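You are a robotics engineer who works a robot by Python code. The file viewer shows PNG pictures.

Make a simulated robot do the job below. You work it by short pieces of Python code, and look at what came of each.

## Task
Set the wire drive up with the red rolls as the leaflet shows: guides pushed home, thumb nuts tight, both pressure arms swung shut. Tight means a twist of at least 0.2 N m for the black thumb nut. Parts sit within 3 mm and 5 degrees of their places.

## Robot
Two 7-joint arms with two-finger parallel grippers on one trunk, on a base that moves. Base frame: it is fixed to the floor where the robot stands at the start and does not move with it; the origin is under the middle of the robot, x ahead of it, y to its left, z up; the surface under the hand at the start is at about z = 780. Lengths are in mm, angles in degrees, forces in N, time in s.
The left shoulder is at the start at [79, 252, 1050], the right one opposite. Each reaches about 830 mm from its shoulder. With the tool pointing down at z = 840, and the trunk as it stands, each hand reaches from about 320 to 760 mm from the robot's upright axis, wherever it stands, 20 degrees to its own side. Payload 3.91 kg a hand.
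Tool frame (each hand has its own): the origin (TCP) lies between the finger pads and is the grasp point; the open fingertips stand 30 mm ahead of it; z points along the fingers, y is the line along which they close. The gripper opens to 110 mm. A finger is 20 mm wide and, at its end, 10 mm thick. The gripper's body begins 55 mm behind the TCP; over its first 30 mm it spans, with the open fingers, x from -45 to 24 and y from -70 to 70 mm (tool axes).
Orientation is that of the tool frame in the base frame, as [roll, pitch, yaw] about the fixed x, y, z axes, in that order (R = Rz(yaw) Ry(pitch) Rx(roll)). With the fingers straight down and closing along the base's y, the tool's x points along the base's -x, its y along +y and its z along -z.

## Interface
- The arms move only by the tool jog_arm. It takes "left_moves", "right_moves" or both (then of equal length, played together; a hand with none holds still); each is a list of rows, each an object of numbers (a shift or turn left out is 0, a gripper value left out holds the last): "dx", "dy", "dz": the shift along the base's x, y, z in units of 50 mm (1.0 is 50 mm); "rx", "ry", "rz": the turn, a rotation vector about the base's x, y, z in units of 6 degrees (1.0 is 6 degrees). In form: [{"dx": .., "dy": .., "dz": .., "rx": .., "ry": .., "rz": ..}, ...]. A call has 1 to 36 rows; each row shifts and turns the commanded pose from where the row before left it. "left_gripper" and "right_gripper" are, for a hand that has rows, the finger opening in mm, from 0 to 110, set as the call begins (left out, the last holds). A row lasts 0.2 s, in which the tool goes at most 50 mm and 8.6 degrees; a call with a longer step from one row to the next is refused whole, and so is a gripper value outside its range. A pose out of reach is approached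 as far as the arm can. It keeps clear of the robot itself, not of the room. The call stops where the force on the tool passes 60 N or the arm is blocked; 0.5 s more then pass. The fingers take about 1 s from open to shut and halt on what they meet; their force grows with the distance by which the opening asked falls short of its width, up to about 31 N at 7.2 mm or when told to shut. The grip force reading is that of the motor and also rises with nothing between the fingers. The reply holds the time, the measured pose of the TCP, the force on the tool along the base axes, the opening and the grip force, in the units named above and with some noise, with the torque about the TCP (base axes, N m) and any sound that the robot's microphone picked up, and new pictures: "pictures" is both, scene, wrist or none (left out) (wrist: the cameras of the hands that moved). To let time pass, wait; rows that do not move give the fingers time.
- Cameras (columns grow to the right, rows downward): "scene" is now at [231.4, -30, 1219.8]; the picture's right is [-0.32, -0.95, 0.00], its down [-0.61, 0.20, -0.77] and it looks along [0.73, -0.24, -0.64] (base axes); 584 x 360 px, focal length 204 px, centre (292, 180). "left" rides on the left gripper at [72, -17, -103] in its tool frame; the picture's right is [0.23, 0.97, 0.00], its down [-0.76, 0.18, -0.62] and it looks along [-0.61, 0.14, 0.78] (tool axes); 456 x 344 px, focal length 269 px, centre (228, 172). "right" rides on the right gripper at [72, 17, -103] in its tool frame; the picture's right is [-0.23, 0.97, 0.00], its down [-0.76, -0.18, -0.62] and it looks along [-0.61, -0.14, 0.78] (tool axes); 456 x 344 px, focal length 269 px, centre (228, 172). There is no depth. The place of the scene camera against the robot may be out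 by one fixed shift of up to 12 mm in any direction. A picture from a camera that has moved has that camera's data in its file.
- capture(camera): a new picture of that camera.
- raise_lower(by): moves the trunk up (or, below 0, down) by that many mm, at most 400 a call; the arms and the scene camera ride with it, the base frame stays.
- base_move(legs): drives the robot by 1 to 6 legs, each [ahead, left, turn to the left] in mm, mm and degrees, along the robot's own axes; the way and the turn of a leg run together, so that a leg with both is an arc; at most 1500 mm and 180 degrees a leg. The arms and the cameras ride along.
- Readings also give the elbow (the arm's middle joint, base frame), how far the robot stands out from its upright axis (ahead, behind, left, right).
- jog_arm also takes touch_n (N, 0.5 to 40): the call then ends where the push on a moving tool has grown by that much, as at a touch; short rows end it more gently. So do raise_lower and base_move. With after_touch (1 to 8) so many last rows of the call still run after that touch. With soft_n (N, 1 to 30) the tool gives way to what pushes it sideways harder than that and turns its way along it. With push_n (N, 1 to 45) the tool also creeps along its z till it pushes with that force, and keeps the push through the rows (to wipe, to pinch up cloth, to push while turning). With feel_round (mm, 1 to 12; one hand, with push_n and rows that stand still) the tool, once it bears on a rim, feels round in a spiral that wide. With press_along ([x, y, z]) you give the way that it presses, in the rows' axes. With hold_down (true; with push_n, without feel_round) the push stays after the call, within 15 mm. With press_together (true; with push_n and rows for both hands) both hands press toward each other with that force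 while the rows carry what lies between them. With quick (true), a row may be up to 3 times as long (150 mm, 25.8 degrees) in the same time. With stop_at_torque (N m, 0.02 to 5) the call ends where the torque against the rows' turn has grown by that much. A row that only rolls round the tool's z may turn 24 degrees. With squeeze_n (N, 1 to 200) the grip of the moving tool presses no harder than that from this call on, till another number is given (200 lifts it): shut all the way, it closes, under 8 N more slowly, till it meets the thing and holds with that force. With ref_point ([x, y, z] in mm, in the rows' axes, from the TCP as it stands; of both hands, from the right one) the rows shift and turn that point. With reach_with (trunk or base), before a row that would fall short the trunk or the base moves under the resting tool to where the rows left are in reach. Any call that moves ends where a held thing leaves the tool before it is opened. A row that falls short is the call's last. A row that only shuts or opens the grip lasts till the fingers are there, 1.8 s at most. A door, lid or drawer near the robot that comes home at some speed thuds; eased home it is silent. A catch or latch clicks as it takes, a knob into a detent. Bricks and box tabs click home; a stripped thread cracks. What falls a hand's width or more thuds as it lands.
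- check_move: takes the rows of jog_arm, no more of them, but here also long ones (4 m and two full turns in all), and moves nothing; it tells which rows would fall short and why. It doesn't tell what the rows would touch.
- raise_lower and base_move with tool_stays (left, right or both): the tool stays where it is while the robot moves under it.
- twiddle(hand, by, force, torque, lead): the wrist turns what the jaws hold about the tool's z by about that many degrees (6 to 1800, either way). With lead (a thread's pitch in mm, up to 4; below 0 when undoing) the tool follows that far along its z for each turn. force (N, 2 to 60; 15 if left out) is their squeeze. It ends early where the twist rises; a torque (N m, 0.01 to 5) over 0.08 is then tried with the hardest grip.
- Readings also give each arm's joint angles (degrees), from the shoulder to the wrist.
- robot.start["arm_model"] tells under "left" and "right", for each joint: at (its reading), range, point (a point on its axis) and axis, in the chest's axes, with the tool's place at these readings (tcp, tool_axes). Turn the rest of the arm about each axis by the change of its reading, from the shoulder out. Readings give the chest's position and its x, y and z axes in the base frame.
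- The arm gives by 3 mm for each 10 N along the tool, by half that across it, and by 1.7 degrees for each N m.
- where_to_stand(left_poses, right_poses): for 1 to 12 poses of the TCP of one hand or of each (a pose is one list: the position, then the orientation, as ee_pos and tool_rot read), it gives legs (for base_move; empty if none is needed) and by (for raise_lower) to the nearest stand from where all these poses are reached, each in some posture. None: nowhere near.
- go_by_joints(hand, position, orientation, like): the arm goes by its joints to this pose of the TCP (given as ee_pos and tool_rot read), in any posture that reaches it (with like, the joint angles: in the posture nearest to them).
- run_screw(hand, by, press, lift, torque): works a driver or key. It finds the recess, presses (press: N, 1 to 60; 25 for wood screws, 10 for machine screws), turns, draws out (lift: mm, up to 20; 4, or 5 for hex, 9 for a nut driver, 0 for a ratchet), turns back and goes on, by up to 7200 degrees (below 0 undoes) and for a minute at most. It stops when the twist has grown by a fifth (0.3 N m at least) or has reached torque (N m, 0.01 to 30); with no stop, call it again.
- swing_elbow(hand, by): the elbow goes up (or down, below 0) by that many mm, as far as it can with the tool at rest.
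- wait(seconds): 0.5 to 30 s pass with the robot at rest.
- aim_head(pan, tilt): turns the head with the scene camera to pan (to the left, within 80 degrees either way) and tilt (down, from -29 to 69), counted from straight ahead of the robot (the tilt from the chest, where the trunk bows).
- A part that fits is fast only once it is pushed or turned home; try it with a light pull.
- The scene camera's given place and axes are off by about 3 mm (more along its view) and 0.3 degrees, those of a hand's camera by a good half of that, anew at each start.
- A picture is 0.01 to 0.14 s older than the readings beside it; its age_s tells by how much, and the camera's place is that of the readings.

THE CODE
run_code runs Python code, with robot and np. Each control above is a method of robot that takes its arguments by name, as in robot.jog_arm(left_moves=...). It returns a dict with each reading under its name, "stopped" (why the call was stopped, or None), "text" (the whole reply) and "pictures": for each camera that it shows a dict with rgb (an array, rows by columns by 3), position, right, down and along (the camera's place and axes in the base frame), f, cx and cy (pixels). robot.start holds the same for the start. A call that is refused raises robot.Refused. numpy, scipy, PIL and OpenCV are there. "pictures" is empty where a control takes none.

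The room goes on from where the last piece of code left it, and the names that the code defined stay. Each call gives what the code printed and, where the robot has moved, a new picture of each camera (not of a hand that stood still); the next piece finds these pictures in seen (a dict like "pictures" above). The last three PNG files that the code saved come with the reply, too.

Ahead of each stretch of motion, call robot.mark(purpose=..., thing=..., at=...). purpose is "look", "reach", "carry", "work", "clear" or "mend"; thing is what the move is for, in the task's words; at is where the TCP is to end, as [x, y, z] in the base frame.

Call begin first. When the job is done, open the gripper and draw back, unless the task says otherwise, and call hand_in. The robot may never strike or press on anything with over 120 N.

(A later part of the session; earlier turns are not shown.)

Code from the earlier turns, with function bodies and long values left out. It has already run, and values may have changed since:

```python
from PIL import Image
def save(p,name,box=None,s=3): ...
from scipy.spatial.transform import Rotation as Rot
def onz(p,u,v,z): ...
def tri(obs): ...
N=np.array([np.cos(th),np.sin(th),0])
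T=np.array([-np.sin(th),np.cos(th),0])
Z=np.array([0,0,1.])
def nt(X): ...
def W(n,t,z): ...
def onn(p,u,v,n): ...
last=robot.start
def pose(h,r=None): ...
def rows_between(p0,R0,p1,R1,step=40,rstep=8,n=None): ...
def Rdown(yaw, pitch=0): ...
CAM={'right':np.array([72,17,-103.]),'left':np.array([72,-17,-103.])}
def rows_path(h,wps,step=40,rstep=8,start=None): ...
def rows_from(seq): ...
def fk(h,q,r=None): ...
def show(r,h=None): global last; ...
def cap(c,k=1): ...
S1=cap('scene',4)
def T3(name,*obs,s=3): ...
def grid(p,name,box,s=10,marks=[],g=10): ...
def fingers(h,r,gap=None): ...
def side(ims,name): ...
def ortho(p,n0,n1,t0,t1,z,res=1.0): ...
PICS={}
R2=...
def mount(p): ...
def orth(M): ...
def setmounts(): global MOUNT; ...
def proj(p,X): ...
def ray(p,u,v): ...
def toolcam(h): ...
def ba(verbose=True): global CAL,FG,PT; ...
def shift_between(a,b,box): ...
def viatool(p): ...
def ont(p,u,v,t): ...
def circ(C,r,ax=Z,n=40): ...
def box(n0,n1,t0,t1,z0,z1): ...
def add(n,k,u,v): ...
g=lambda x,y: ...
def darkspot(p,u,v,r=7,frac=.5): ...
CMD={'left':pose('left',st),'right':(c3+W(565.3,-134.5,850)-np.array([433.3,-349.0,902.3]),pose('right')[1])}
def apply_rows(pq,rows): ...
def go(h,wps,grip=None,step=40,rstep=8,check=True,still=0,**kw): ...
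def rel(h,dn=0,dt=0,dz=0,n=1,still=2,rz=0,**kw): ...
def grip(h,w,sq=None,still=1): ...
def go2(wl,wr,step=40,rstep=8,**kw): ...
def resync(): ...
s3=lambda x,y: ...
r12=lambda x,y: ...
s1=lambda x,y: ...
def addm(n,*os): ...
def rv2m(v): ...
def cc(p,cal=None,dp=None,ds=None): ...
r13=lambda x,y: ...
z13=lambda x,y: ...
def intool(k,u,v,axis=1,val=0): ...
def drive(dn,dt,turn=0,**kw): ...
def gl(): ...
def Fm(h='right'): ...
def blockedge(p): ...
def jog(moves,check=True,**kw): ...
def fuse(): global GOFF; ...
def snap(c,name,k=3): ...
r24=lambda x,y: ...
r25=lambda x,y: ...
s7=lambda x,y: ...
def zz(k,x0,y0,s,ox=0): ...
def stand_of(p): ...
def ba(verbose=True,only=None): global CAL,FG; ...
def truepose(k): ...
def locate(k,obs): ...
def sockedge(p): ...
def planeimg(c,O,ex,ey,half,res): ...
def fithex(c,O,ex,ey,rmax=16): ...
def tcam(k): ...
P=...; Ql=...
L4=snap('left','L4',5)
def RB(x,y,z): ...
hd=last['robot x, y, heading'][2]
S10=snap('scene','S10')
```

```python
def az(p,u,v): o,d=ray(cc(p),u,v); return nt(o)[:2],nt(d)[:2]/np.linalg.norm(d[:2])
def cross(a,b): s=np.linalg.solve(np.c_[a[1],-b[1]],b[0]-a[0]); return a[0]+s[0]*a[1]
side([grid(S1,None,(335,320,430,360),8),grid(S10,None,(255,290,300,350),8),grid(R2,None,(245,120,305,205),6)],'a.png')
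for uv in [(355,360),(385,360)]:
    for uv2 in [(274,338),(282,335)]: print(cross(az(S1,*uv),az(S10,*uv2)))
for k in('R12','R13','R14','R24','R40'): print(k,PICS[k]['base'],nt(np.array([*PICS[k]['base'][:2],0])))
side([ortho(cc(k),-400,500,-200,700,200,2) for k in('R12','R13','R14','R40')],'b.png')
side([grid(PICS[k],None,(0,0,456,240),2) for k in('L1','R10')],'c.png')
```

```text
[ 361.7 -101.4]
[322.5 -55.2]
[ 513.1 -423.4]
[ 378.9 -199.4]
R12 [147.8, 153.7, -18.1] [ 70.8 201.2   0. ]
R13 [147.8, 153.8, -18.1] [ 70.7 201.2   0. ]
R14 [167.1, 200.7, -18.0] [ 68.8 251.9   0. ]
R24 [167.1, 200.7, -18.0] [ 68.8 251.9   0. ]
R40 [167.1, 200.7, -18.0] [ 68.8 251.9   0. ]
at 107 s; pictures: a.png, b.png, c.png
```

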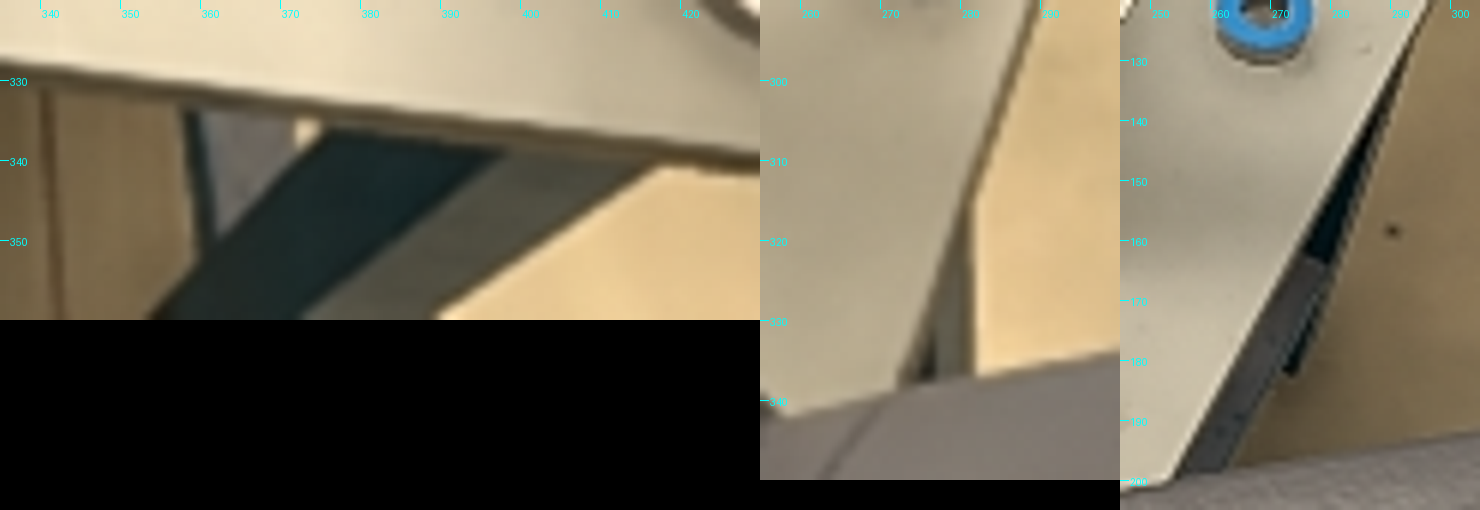

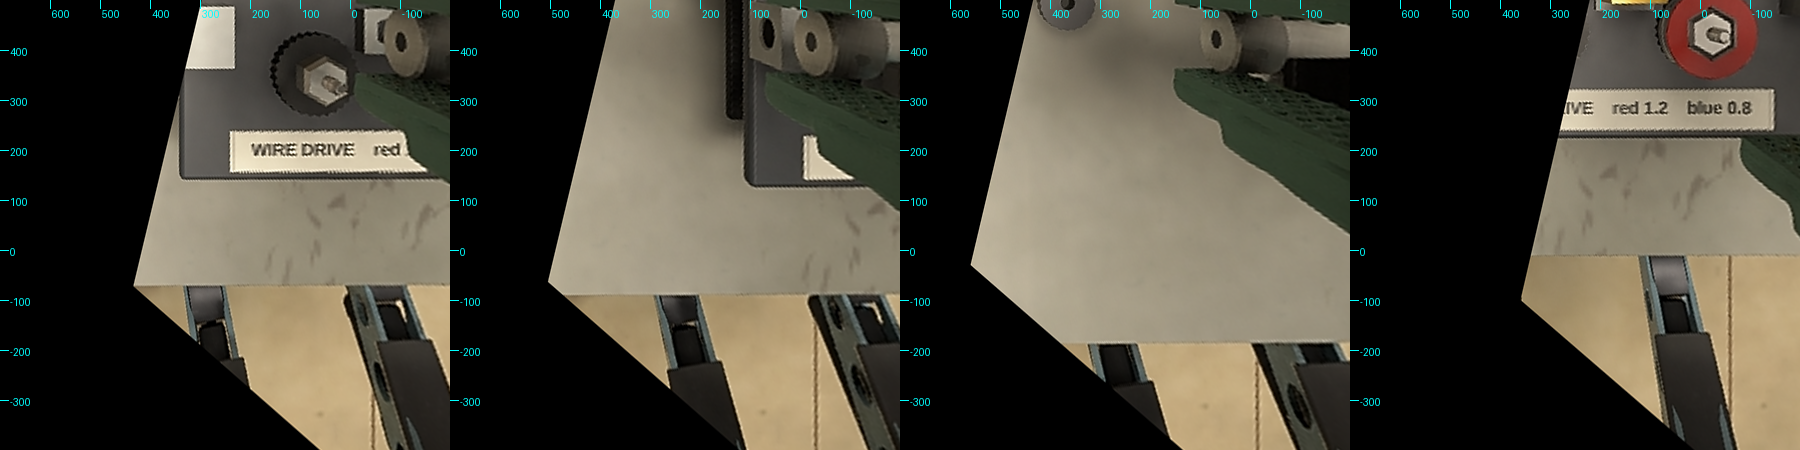

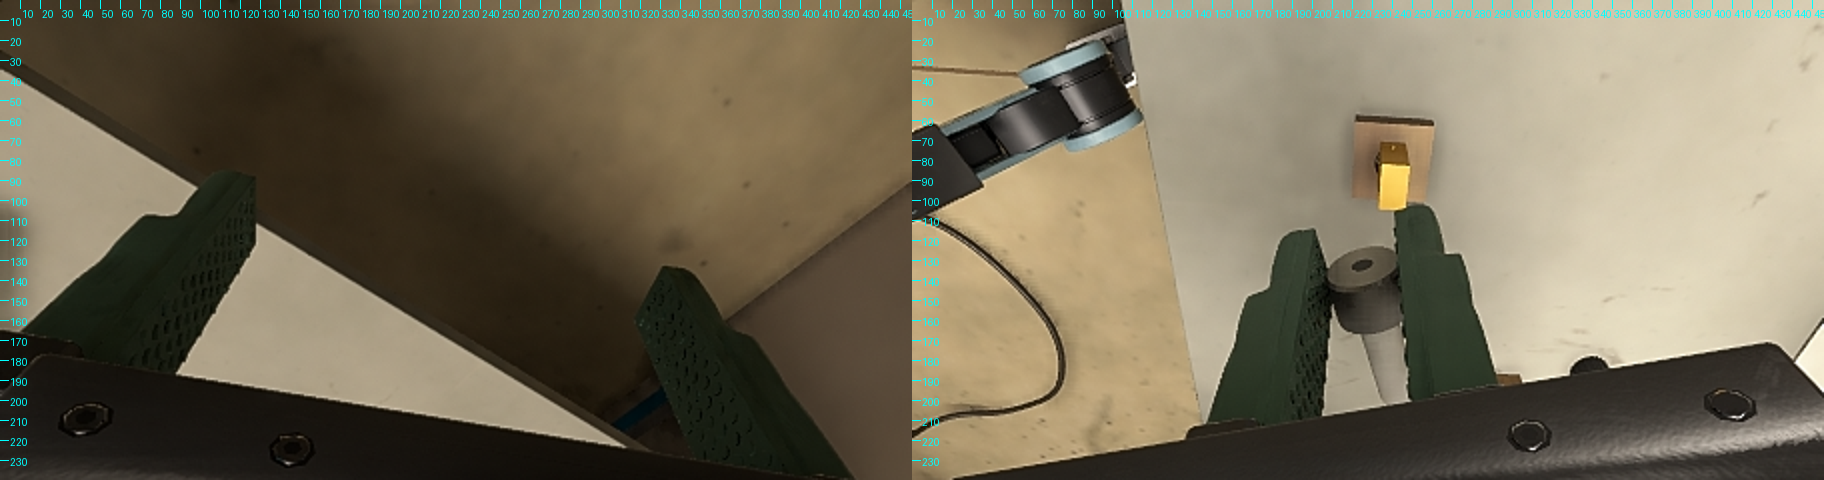

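```python
robot.mark(purpose='reach',thing='second red roll',at=W(1730,-320,960).tolist())
show(robot.aim_head(pan=-15,tilt=35),'right')
r=show(robot.base_move(legs=[[-117,-496,-6.5],[0,-738,90],[0,-1110,0]])); resync()
def where(): b=last['robot x, y, heading']; print('base nt',nt(np.array([b[0],b[1],0]))[:2],'hd',b[2],b[2]+24.5)
where()
S11=snap('scene','S11'); save(S11,'s.png')
```

```text
t 108.3 stopped: None
right [495.6, -84.2, 960.7] nt [485.9 128.9 960.7] [-179.8, 0.1, 102.1] F [0.4, -0.2, 0.4] M [0.02, 0.02, -0.02] gap 52.4 0.0 q [125.9, 43.9, -73.9, 125.4, -77.3, 103.6, -36.9]
t 129.4 stopped: None
left [1092.6, -854.1, 974.6] nt [1348.4 -324.1  974.6] [-179.9, 0.1, -115.7] F [-0.1, 0.1, 0.0] M [-0.04, 0.0, -0.01] gap 109.8 0.0 q [142.0, 55.6, -89.3, 126.9, 108.4, -96.4, 72.5]
right [1452.0, -1025.5, 960.2] nt [1746.5 -331.   960.2] [-179.8, 0.1, -175.7] F [0.3, -1.0, -0.2] M [-0.02, -0.01, -0.02] gap 52.4 0.0 q [125.9, 44.0, -73.9, 125.5, -77.3, 103.6, -36.8]
   cut short : leg 2
base nt [1566.6 -726. ] hd 64.1 88.6
at 129 s; pictures: scene, right, left, s.png
```

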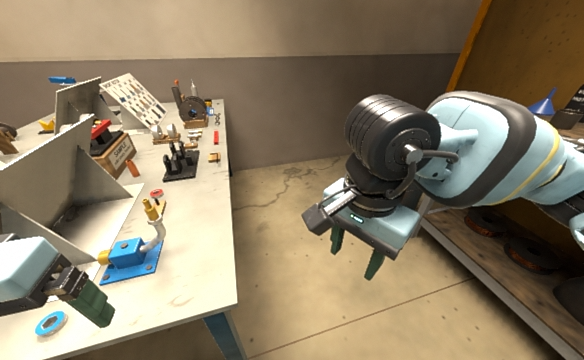

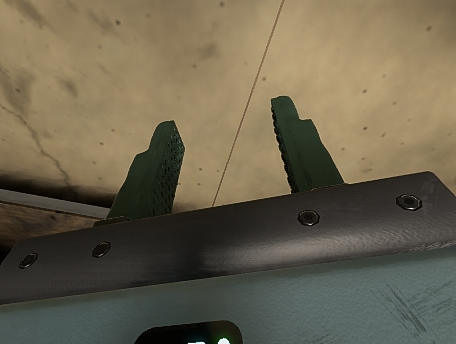

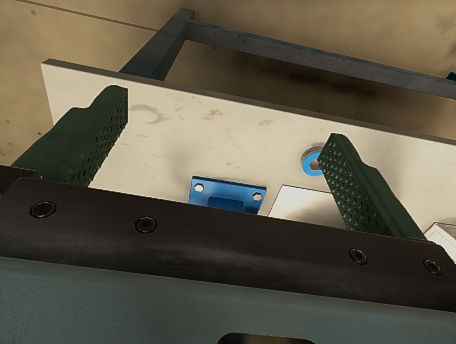

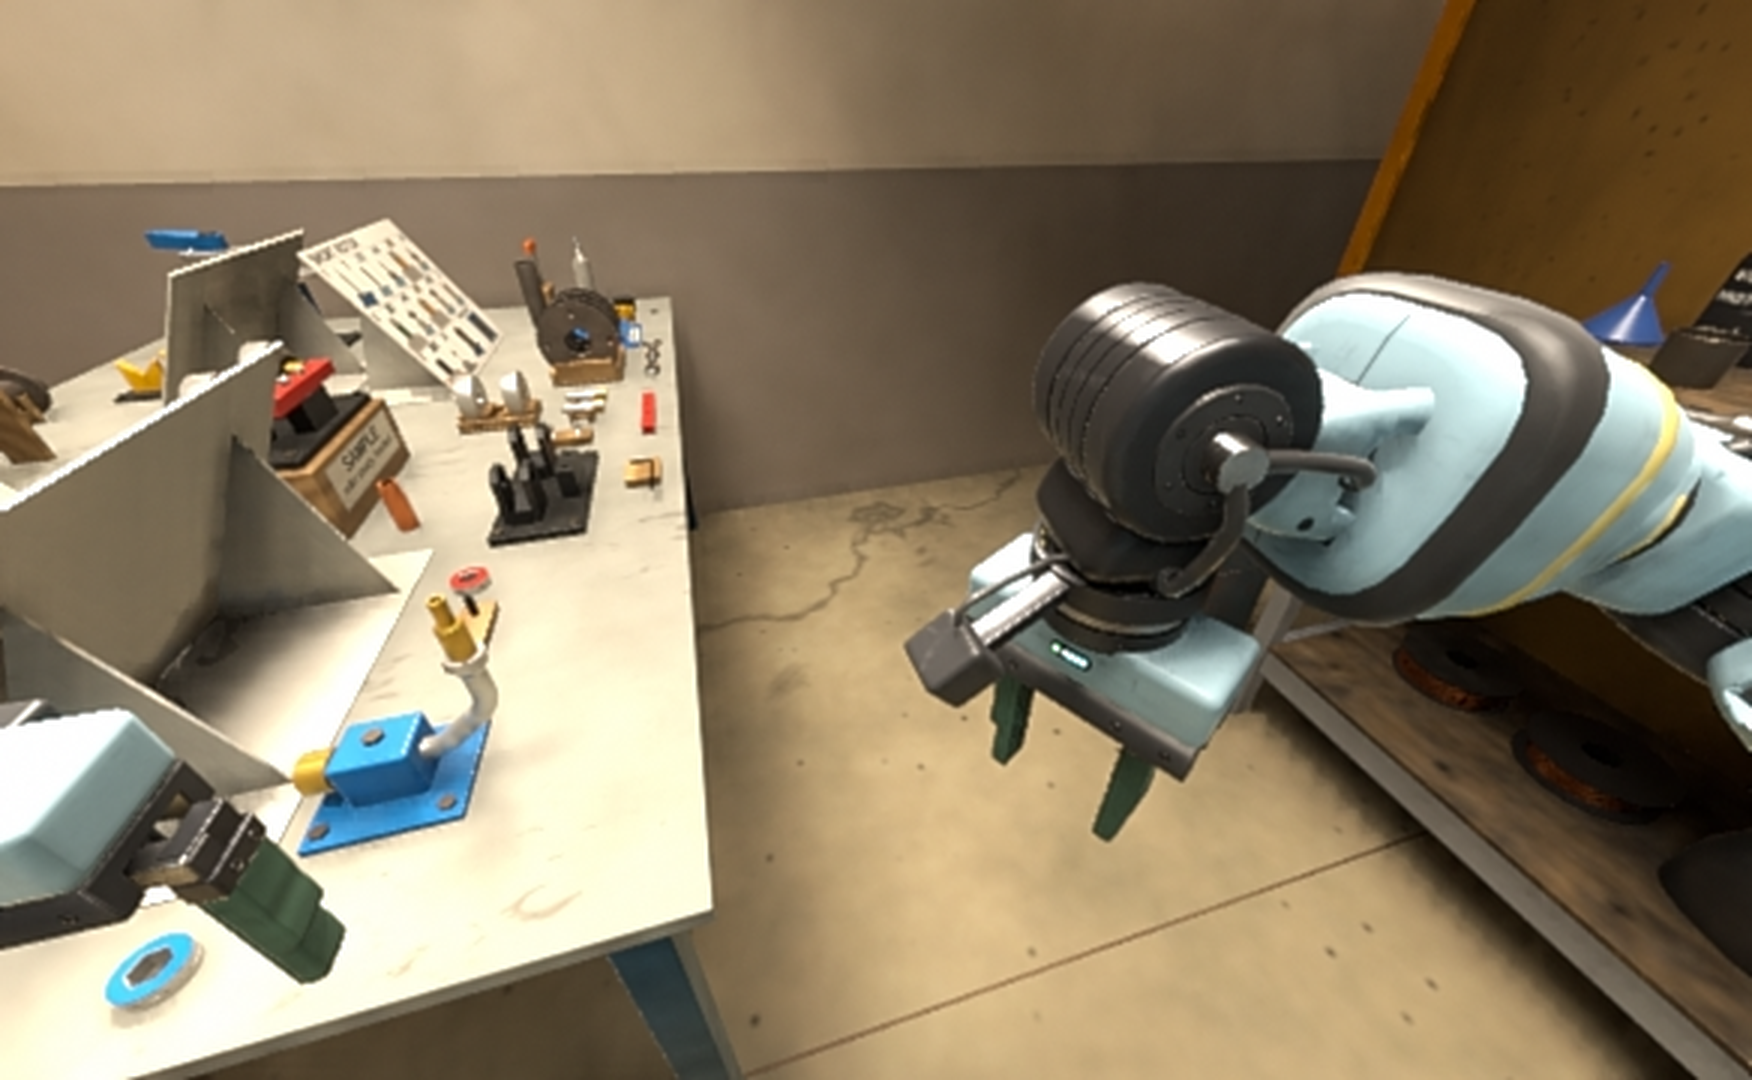

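```python
print(last['text'][-600:])
s11=lambda x,y:('S11',x/3,y/3)
def TT(name,*os): X,e=tri([(cc(k),u,v) for k,u,v in os]); print(name,nt(X),e); return X
RED2=TT('red2',s11(470,578),('L4',83.7,68))
TT('necktop',s11(436,600),('R2',1069/4,10/4)); TT('blue2',s11(150,968),('R2',269.3,121.3))
for n,(x,y,z) in dict(corner=(712,908,780),woodfar=(497,603,792),woodnear=(480,650,792),tipbase=(474,614,792),stand=(434,548,782),rollerL=(490,545,780),rollerR=(586,533,780)).items(): print(n,nt(onz(cc(S11),x/3,y/3,z)))
grid(S11,'a.png',(125,175,185,235),14)
```

```text
-1025.5, 960.2]
right_tool_rot: [-179.8, 0.1, -175.7]
right_contact_force: [0.3, -1.0, -0.2]
right_ft_torque: [-0.02, -0.01, -0.02]
right_finger_gap: 52.4
right_grasp_force: 0.0
right_joint angles: [125.9, 44.0, -73.9, 125.5, -77.3, 103.6, -36.8]
right_elbow: [1686.5, -1210.5, 1071.4]
trunk travel left (down, up): [-313.0, 202.0]
robot x, y, heading: [1124.5, -1310.3, 64.1]
stands out: [461.0, 314.0, 574.0, 533.0]
chest position: [1150.9, -1256.6, 1062.2]
chest axes: [[0.3657, 0.7555, -0.5436], [-0.9002, 0.4354, -0.0004], [0.2364, 0.4895, 0.8393]]
head pan, tilt: [-15.1, 34.9]
cut short: leg 2
red2 [1306.3  168.5  793.9] [array([-0.3,  0.3]), array([0.3, 0.4])]
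necktop [1398.   -94.6  954.9] [array([ 0., -0.]), array([0., 0.])]
blue2 [1208.9 -210.2  791.4] [array([ 0.1, -0.2]), array([0.1, 0.1])]
corner [1549.7 -266.4  780. ]
woodfar [1344.9  115.7  792. ]
woodnear [1343.7   40.9  792. ]
tipbase [1324.9  102.5  792. ]
stand [1240.1  268.9  782. ]
rollerL [1305.4  260.1  780. ]
rollerR [1420.9  255.6  780. ]
at 129 s; pictures: a.png
```

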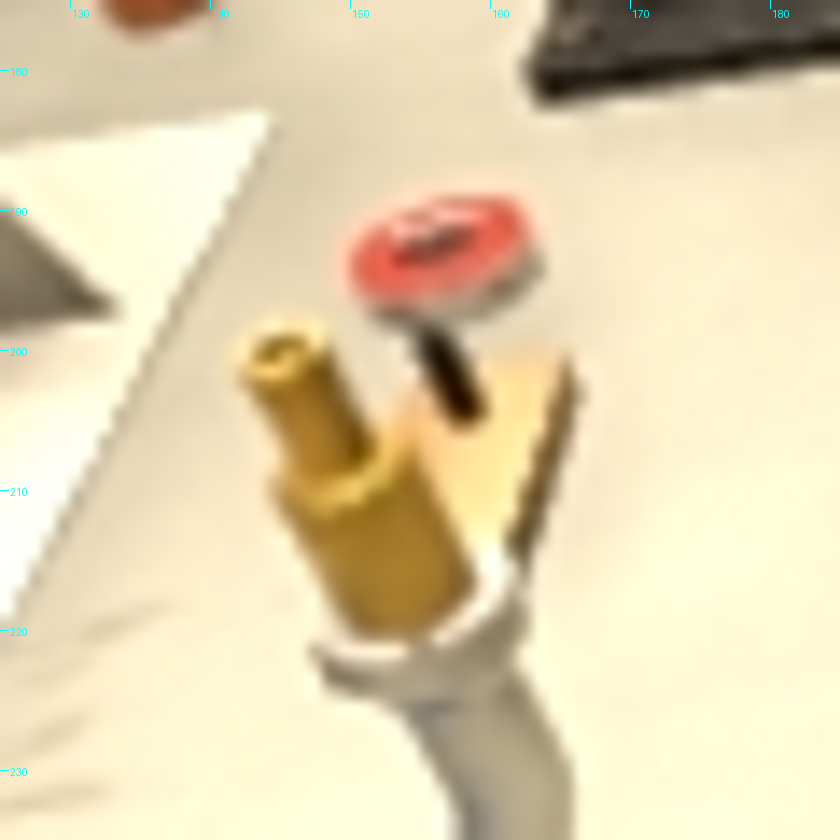

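```python
robot.mark(purpose='reach',thing='second red roll',at=W(1538,97,960).tolist())
drive(335,586,81.4); where()
S12=snap('scene','S12'); save(S12,'s.png')
R42=snap('right','R42')
```

```text
t 135.7 stopped: None
left [1225.8, -872.8, 974.1] nt [1477.4 -285.9  974.1] [-179.9, 0.1, -35.5] F [-0.3, 0.7, -0.3] M [-0.02, 0.04, -0.03] gap 109.8 0.1 q [142.0, 55.6, -89.3, 126.9, 108.4, -96.4, 72.5]
right [1456.0, -545.6, 960.3] nt [1551.2  107.3  960.3] [-179.8, 0.1, -95.4] F [0.0, 0.0, -0.6] M [-0.04, 0.01, 0.04] gap 52.4 0.1 q [125.9, 44.0, -73.9, 125.5, -77.3, 103.6, -36.8]
   cut short : leg 1
base [1684.1, -920.5, 144.4] [1914.2 -139.2    0. ]
base nt [1914.2 -139.2] hd 144.4 168.9
at 136 s; pictures: scene, right, left, s.png
```

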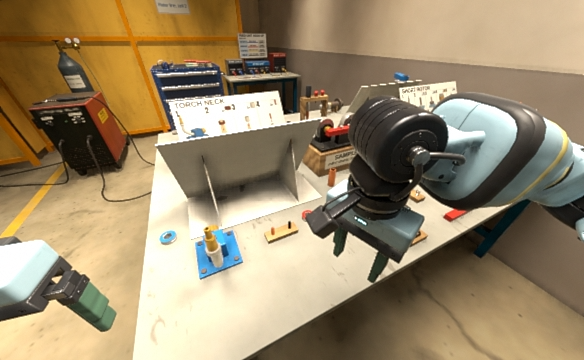

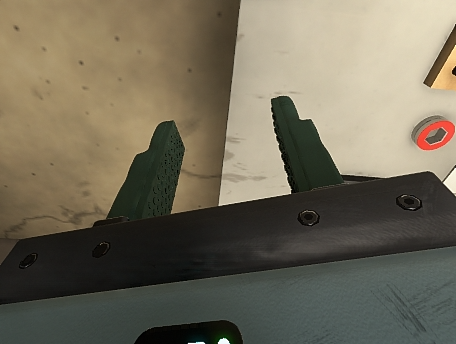

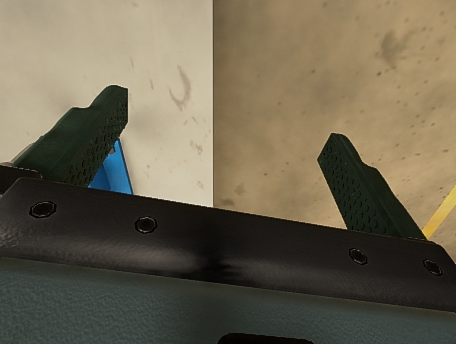

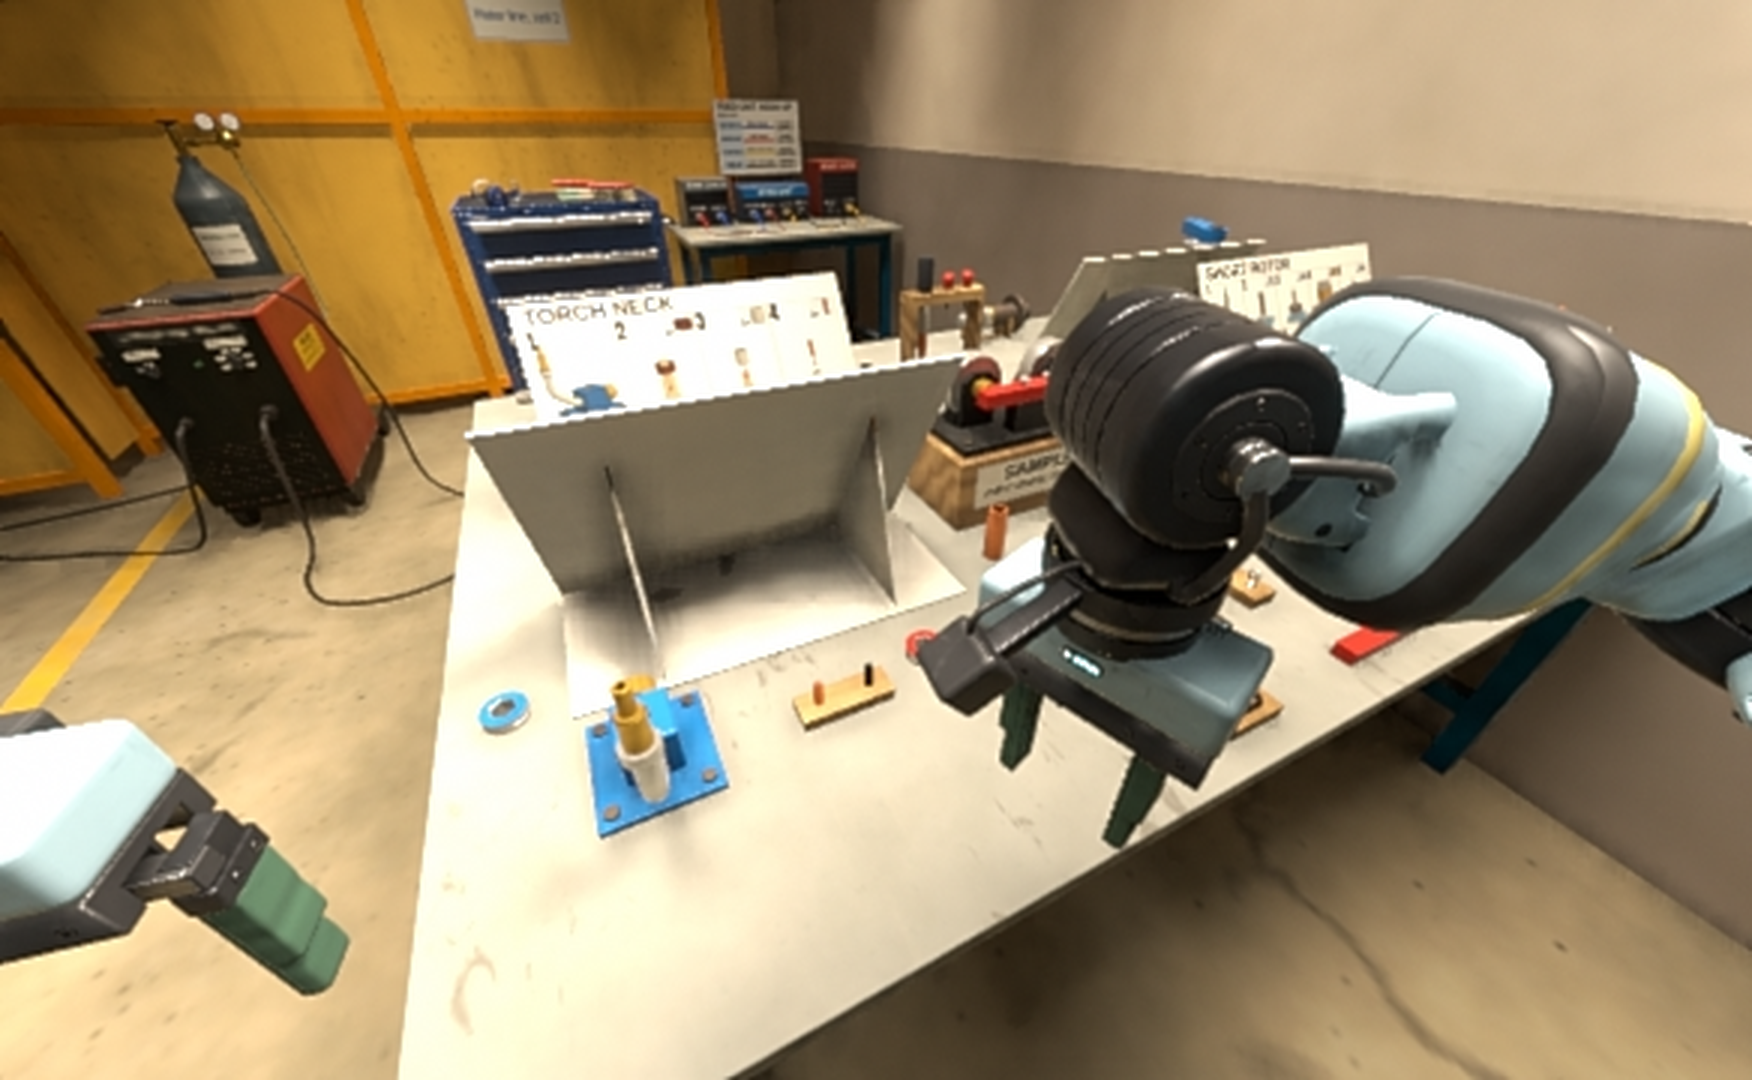

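```python
q=fithex(cc(R42),np.array([*RED2[:2],794]),N,T); print(q)
C=np.array([*RED2[:2],794])+W(q[0],q[1],0); an=q[2]+60*np.round((200-q[2])/60); print(nt(C),an)
Qr=Rdown(an-114.5)
robot.mark(purpose='reach',thing='red roll',at=(C+Z*19.5).tolist())
go('right',[(C+W(60,-12,125),Qr),(C+W(12,-2,100),Qr),(C+Z*68,Qr)],grip=56,step=36,still=1)
R43=snap('right','R43'); save(R43,'r.png',(0,0,456,240),3)
q=fithex(cc(R43),C,N,T); print(q)
```

```text
[ -6.1   2.9 -29.   10.7]
[1300.2  171.4  794. ] 211.0206152069486
t 138.2 stopped: None
right [1256.2, -385.8, 860.5] nt [1303.1  169.9  860.5] [-179.8, 0.1, -83.6] F [0.6, -0.5, 1.2] M [0.01, -0.01, 0.01] gap 56.0 0.0 q [120.3, 22.2, -84.4, 60.5, -94.5, 92.9, -94.1]
   right joints allow a turn about the tool's z of : [270.0, -70.0]
  cmd nt [1300.2  171.4  862. ]
[  2.1   0.1 -29.9  10.6]
at 138 s; pictures: scene, right, r.png
```

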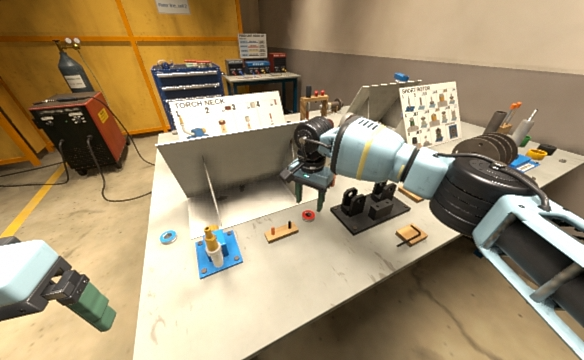

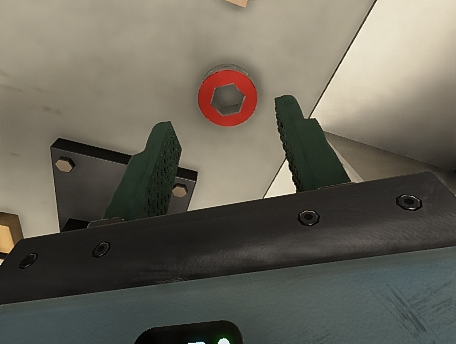

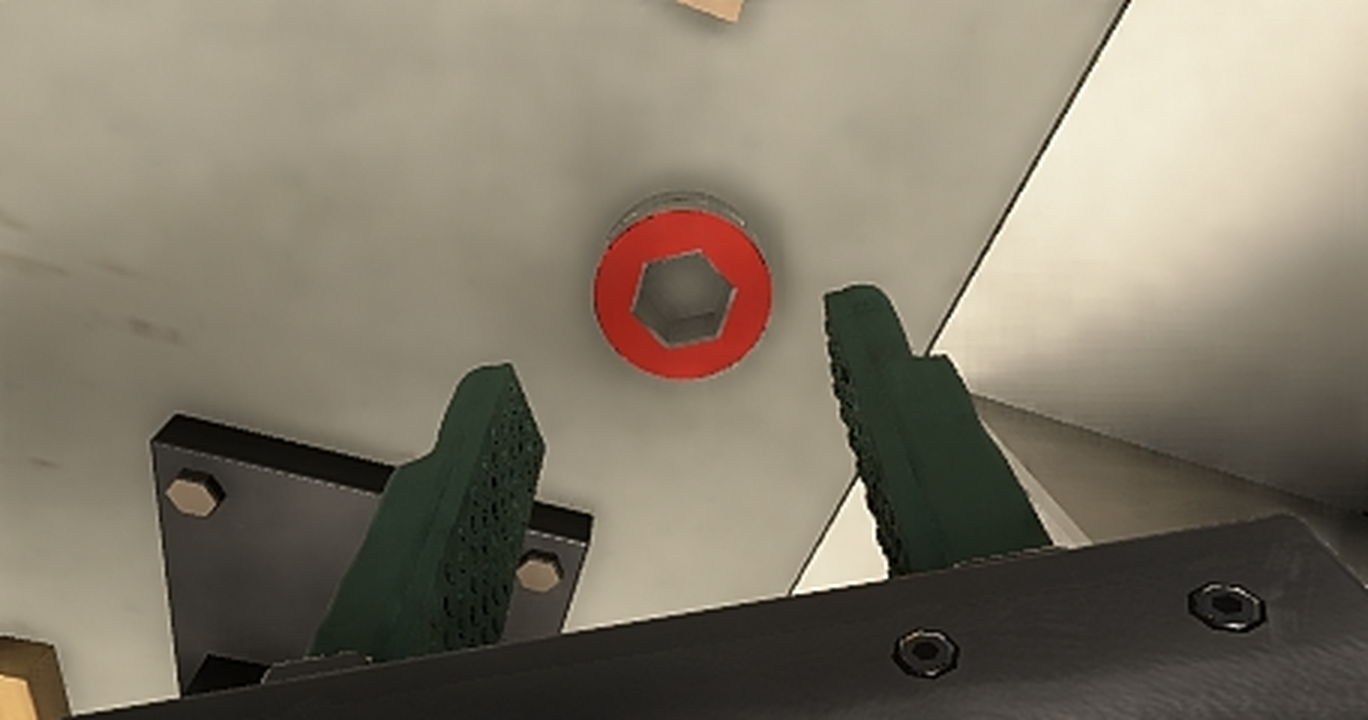

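```python
C=C+W(q[0],q[1],0); P_,_=truepose('R43'); print(nt(C),nt(P_))
e=.5*(CMD['right'][0]-P_); e[2]=0
Qr=Rdown(210.1-114.5)
go('right',[(C+Z*20+e,Qr)],step=16,still=1)
grip('right',0); Fm()
if last['right_finger_gap']>35:
    hd=last['robot x, y, heading'][2]
    robot.mark(purpose='carry',thing='red roll',at=RB(400,-150,960).tolist())
    go('right',[(C+Z*60+e,Qr),(C+W(30,-8,115),Rdown(90)),(RB(400,-150,960),Rdown(hd-90))],step=36)
R44=snap('right','R44'); save(R44,'r.png',(140,60,320,215),5)
print(fithex(tcam('R44'),np.array([0,0,19.]),np.array([0,1.,0]),np.array([1.,0,0])))
```

```text
[1302.3  171.5  794. ] [1303.9  170.5  860.5]
t 139.3 stopped: None
right [1255.5, -384.4, 823.5] nt [1301.9  170.9  823.5] [-179.6, 0.2, -84.6] F [1.1, 3.1, 18.8] M [-0.03, -0.67, 0.09] gap 56.1 0.8 q [117.0, 21.4, -85.4, 58.6, -96.1, 89.7, -94.1]
   right joints allow a turn about the tool's z of : [270.0, -70.0]
  cmd nt [1300.5  172.   814. ]
t 140.5 stopped: None
right [1255.6, -385.7, 824.7] nt [1302.5  169.7  824.7] [-179.9, -0.1, -84.5] F [1.9, 0.5, 17.2] M [-0.13, -0.16, 0.06] gap 0.0 17.5 q [117.0, 21.7, -85.2, 59.0, -96.0, 89.5, -94.1]
   left_mean force : [0.0, -0.2, 0.0]
   right_mean force : [2.23, 0.16, 18.6]
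   right joints allow a turn about the tool's z of : [270.0, -70.0]
  cmd nt [1300.5  172.   814. ]
F nt [ 2.   1.1 18.6] M nt [-0.05, -0.2, 0.06]
[ -19.3 -749.8   29.2  671.6]
at 141 s; pictures: scene, right, r.png
```

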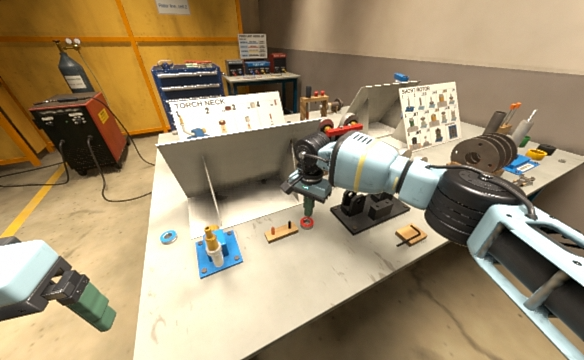

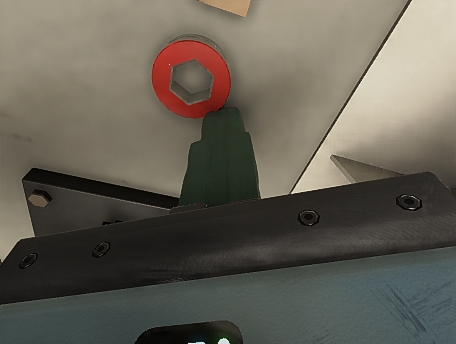

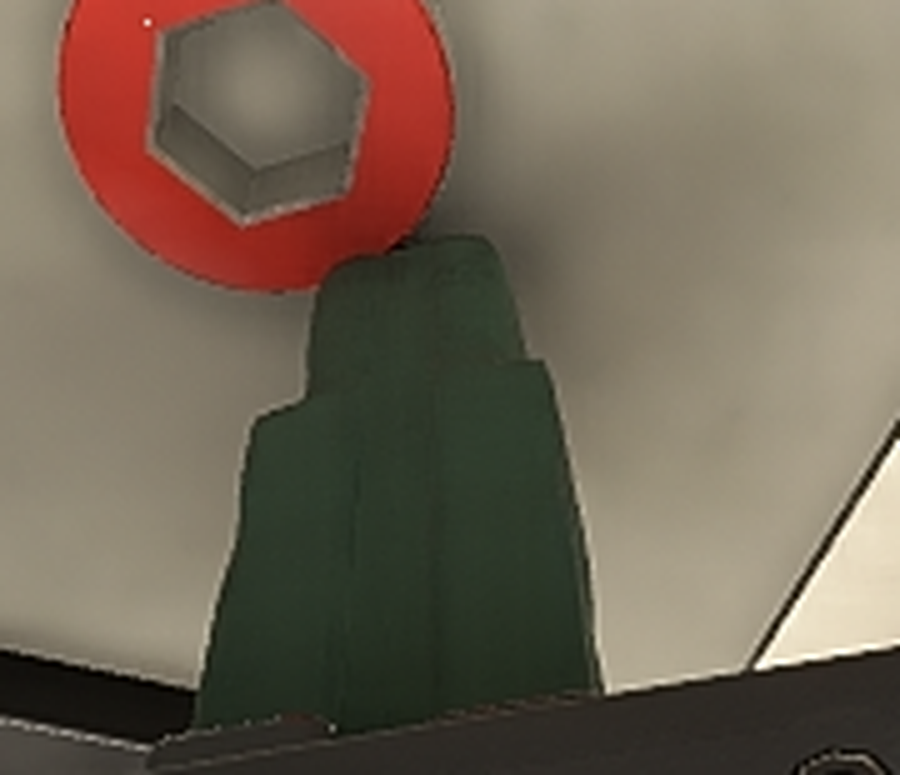

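```python
robot.mark(purpose='mend',thing='red roll',at=W(1302,170,845).tolist())
rel('right',0,0,16,1,0)
rel('right',0,0,15,1,2,right_gripper=60)
R45=snap('right','R45')
side([ortho(cc(k),1200,1440,60,300,788,.4) for k in('R43','R44','R45')],'a.png')
```

```text
t 141.2 stopped: None
right [1255.7, -385.8, 831.1] nt [1302.6  169.7  831.1] [-179.8, -0.1, -84.5] F [-0.9, 0.6, 0.2] M [0.03, -0.01, 0.04] gap 0.0 17.8 q [117.6, 22.1, -85.1, 60.1, -95.8, 90.2, -93.3]
   right joints allow a turn about the tool's z of : [260.0, -70.0]
  cmd nt [1300.5  172.   830. ]
t 141.9 stopped: None
right [1255.5, -384.7, 845.6] nt [1302.   170.6  845.6] [-179.9, 0.0, -84.5] F [-1.2, 0.0, -0.1] M [-0.02, -0.01, 0.0] gap 59.7 0.1 q [119.0, 22.2, -84.6, 60.2, -95.2, 91.6, -93.4]
   left_mean force : [0.01, -0.14, 0.1]
   right_mean force : [0.14, -0.41, 0.49]
   right joints allow a turn about the tool's z of : [260.0, -70.0]
  cmd nt [1300.5  172.   845. ]
at 142 s; pictures: scene, right, a.png
```

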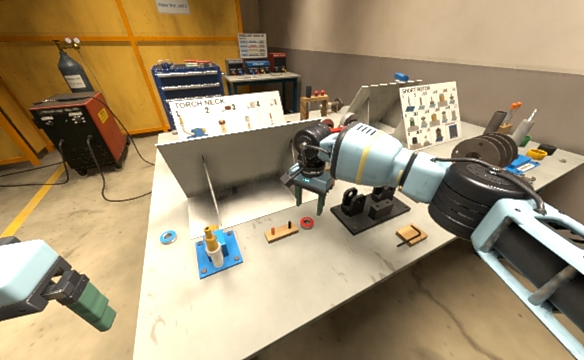

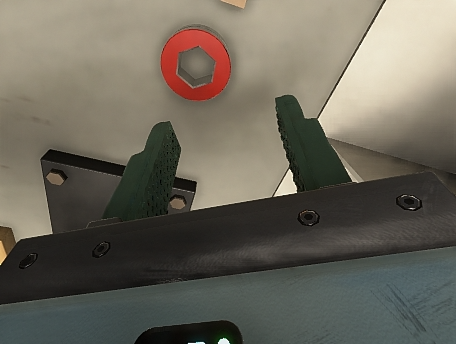

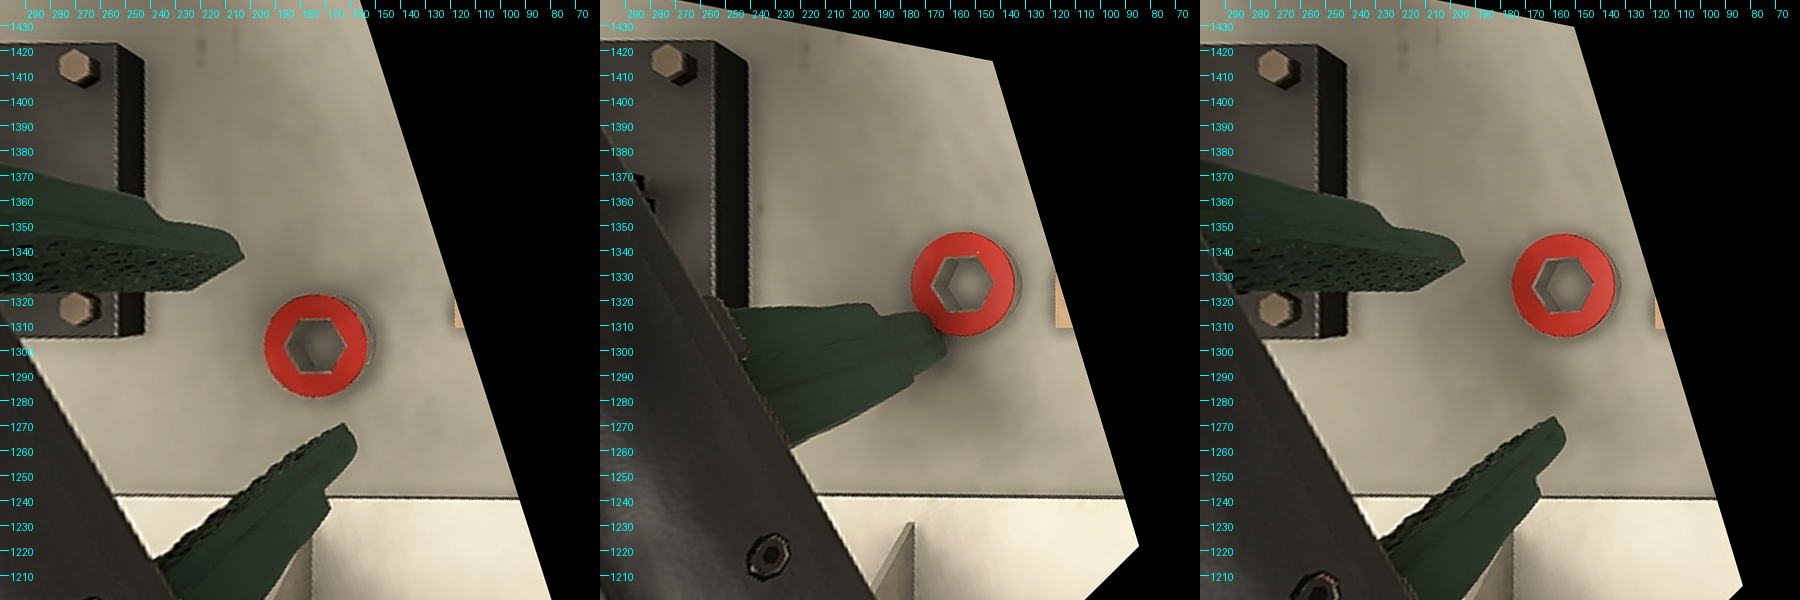

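```python
C=W(1326,152,794); q=fithex(cc(R45),C,N,T); C=C+W(q[0],q[1],0); an=q[2]+60*np.round((205-q[2])/60); print(q,nt(C),an)
P_,_=truepose('R45'); e=(CMD['right'][0]-P_)*.7; e[2]=0; print(nt(e))
Qr=Rdown(an-114.5)
robot.mark(purpose='mend',thing='red roll',at=(C+Z*20).tolist())
go('right',[(C+Z*42+e,Qr),(C+Z*35+e,Qr)],grip=54,step=17)
R46=snap('right','R46'); q=fithex(cc(R46),C,N,T); d=nt(C+W(q[0],q[1],0)-truepose('R46')[0]); print(q,d)
if np.hypot(*d[:2])<4:
    rel('right',d[0]*.7,d[1]*.7,-15,3,1,touch_n=6)
    R47=snap('right','R47'); save(R47,'r.png',(100,20,360,215),4)
```

```text
[ -0.3   0.8 -26.4  10.6] [1325.7  152.8  794. ] 213.59792428450223
[-1.4  0.4  0. ]
t 142.7 stopped: None
right [1270.5, -411.8, 829.9] nt [1326.9  152.1  829.9] [-179.9, 0.3, -81.1] F [-0.7, -0.7, 1.0] M [0.01, 0.0, -0.01] gap 53.6 0.1 q [117.1, 25.1, -85.1, 69.9, -96.0, 90.5, -90.0]
   right joints allow a turn about the tool's z of : [260.0, -80.0]
  cmd nt [1324.3  153.2  829. ]
[  0.5  -1.  -25.9  10.7] [ -1.1  -0.7 -35.8]
t 143.7 stopped: None
right [1268.6, -411.2, 814.6] nt [1324.9  151.9  814.6] [-179.9, 0.3, -81.1] F [-0.5, 0.3, 0.7] M [-0.02, 0.03, 0.01] gap 53.6 0.0 q [115.8, 24.6, -85.6, 68.9, -96.8, 89.1, -90.5]
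   right joints allow a turn about the tool's z of : [260.0, -80.0]
  cmd nt [1323.5  152.7  814. ]
at 144 s; pictures: scene, right, r.png
```

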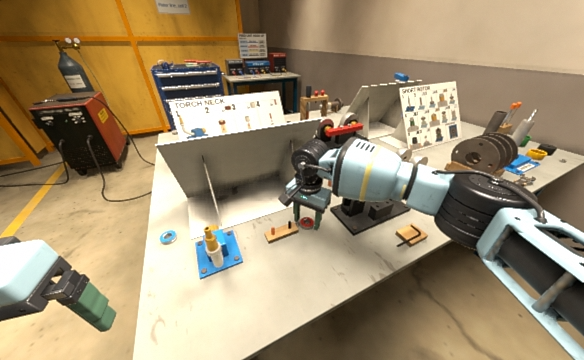

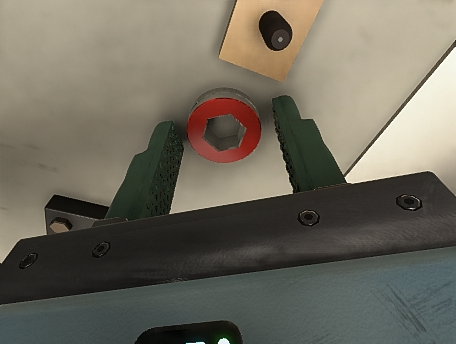

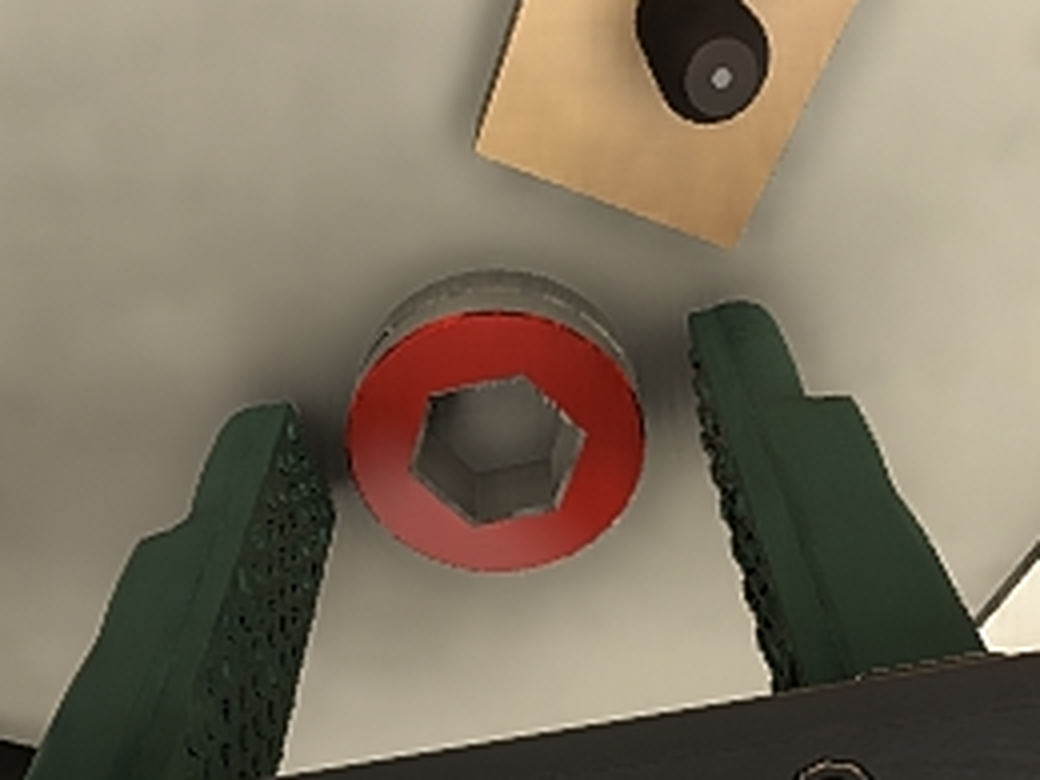

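```python
grip('right',0); Fm()
if 37<last['right_finger_gap']<41:
    hd=last['robot x, y, heading'][2]; p_=CMD['right'][0]
    robot.mark(purpose='carry',thing='red roll',at=RB(400,-150,960).tolist())
    go('right',[(p_+Z*35,Qr),(p_+W(30,-3,95),Rdown(92)),(RB(400,-150,960),Rdown(hd-90))],step=36)
R48=snap('right','R48'); save(R48,'r.png',(140,60,320,215),4)
EY,EX=np.array([0,1.,0]),np.array([1.,0,0])
print(fithex(tcam('R48'),np.array([0,0,20.3]),EY,EX),last['stands out'])
```

```text
t 144.7 stopped: None
right [1268.7, -411.2, 814.6] nt [1325.   151.9  814.6] [-179.9, 0.3, -81.1] F [0.7, 0.1, 0.2] M [-0.03, 0.02, 0.02] gap 39.2 31.3 q [115.8, 24.7, -85.6, 68.9, -96.8, 89.1, -90.5]
   left_mean force : [-0.14, -0.06, -0.07]
   right_mean force : [-0.23, -0.06, -0.04]
   right joints allow a turn about the tool's z of : [260.0, -80.0]
  cmd nt [1323.5  152.7  814. ]
F nt [-0.2 -0.1 -0. ] M nt [-0.04, 0.01, 0.02]
t 147.1 stopped: None
right [1447.7, -565.3, 961.5] nt [1551.8   86.   961.5] [-179.9, 0.0, -125.7] F [-0.4, -0.4, -1.1] M [0.0, 0.01, 0.0] gap 39.2 30.6 q [129.1, 41.1, -77.1, 124.9, -76.4, 101.0, -4.4]
   right joints allow a turn about the tool's z of : [180.0, -170.0]
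  cmd nt [1550.9   85.4  960. ]
[ 0.3  0.2  0.  11. ] [455.0, 314.0, 573.0, 518.0]
at 147 s; pictures: scene, right, r.png
```

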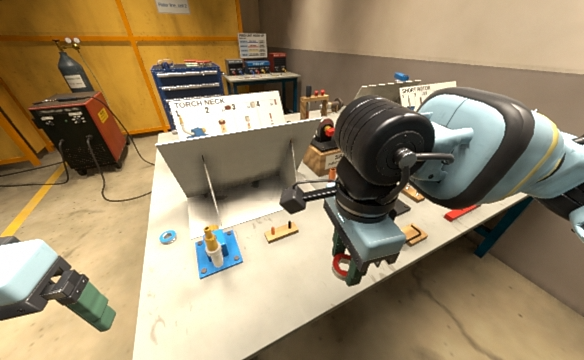

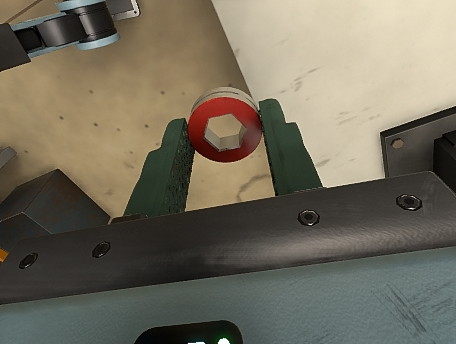

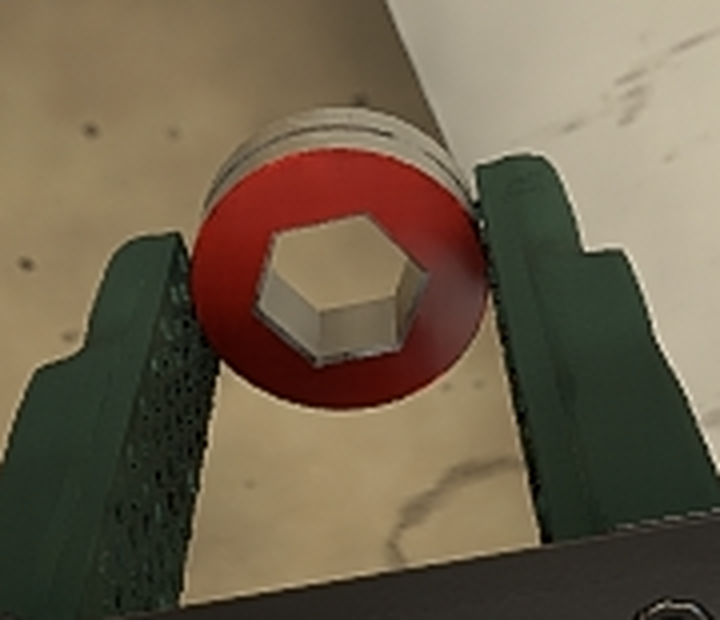

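```python
def route(pts):
    b=last['robot x, y, heading']; p=np.array([b[0],b[1],0]); hd=b[2]; legs=[]
    for n,t,h in pts:
        turn=(h-24.5-hd+180)%360-180; P=W(n,t,0)
        d=Rot.from_euler('z',-(hd+turn/2),degrees=True).apply(P-p)/np.sinc(turn/360); legs.append([float(d[0]),float(d[1]),float(turn)]); p,hd=P,hd+turn
    print(np.array(legs)); r=show(robot.base_move(legs=legs)); resync(); where(); return r
robot.mark(purpose='carry',thing='red roll',at=W(480,118,960).tolist())
r=route([(1560,-730,90),(450,-725,90)])
if not r['stopped'] and last['right_finger_gap']>37: r=route([(-20,-255,0),(70,240,4)])
robot.mark(purpose='look',thing='wire drive',at=last['right_ee_pos'])
show(robot.aim_head(pan=8,tilt=48),'right')
S13=snap('scene','S13'); R49=snap('right','R49'); L6=snap('left','L6')
grid(cc(S13),'s.png',(0,0,584,360),3,[PT[k] for k in('lstud','rstud','nutL','nutR','grey2','lknob','rknob')])
```

```text
[[-250.8  702.6  -78.8]
 [   5.  1110.     0. ]]
t 163.4 stopped: None
left [75.3, -338.2, 973.8] nt [ 208.8 -276.5  973.8] [-179.9, 0.1, -116.4] F [-0.4, 0.2, 0.6] M [-0.01, -0.02, 0.0] gap 109.8 0.0 q [142.1, 55.6, -89.2, 126.9, 108.6, -96.5, 72.5]
right [413.9, -506.9, 960.8] nt [ 586.8 -289.6  960.8] [179.8, -0.1, 153.7] F [0.1, 0.6, -0.2] M [-0.02, 0.01, 0.02] gap 39.2 30.6 q [129.1, 41.1, -77.1, 124.9, -76.5, 101.0, -4.4]
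   cut short : leg 1
base nt [ 423.6 -681.9] hd 63.5 88.0
[[-24.9 680.2 -88. ]
 [107.2 491.7   4. ]]
t 174.6 stopped: None
left [581.4, 322.1, 975.3] nt [395.5 534.2 975.3] [-179.9, 0.1, 162.5] F [-0.5, -0.7, 0.6] M [0.01, -0.01, 0.0] gap 109.8 0.0 q [142.1, 55.6, -89.2, 126.9, 108.6, -96.5, 72.5]
right [464.9, -39.1, 961.5] nt [439.3 157.2 961.5] [179.9, -0.1, 72.5] F [0.7, -0.7, 0.1] M [0.01, -0.01, 0.0] gap 39.2 30.7 q [129.1, 41.1, -77.1, 124.9, -76.5, 101.0, -4.4]
   cut short : leg 1
base nt [ 26.3 258.4] hd -17.4 7.100000000000001
t 175.9 stopped: None
right [465.2, -38.8, 961.5] nt [439.4 157.6 961.5] [179.9, -0.1, 72.5] F [-0.5, -0.8, -1.1] M [0.03, -0.03, -0.03] gap 39.2 30.6 q [129.1, 41.1, -77.1, 124.9, -76.5, 101.0, -4.4]
at 176 s; pictures: scene, right, left, s.png
```

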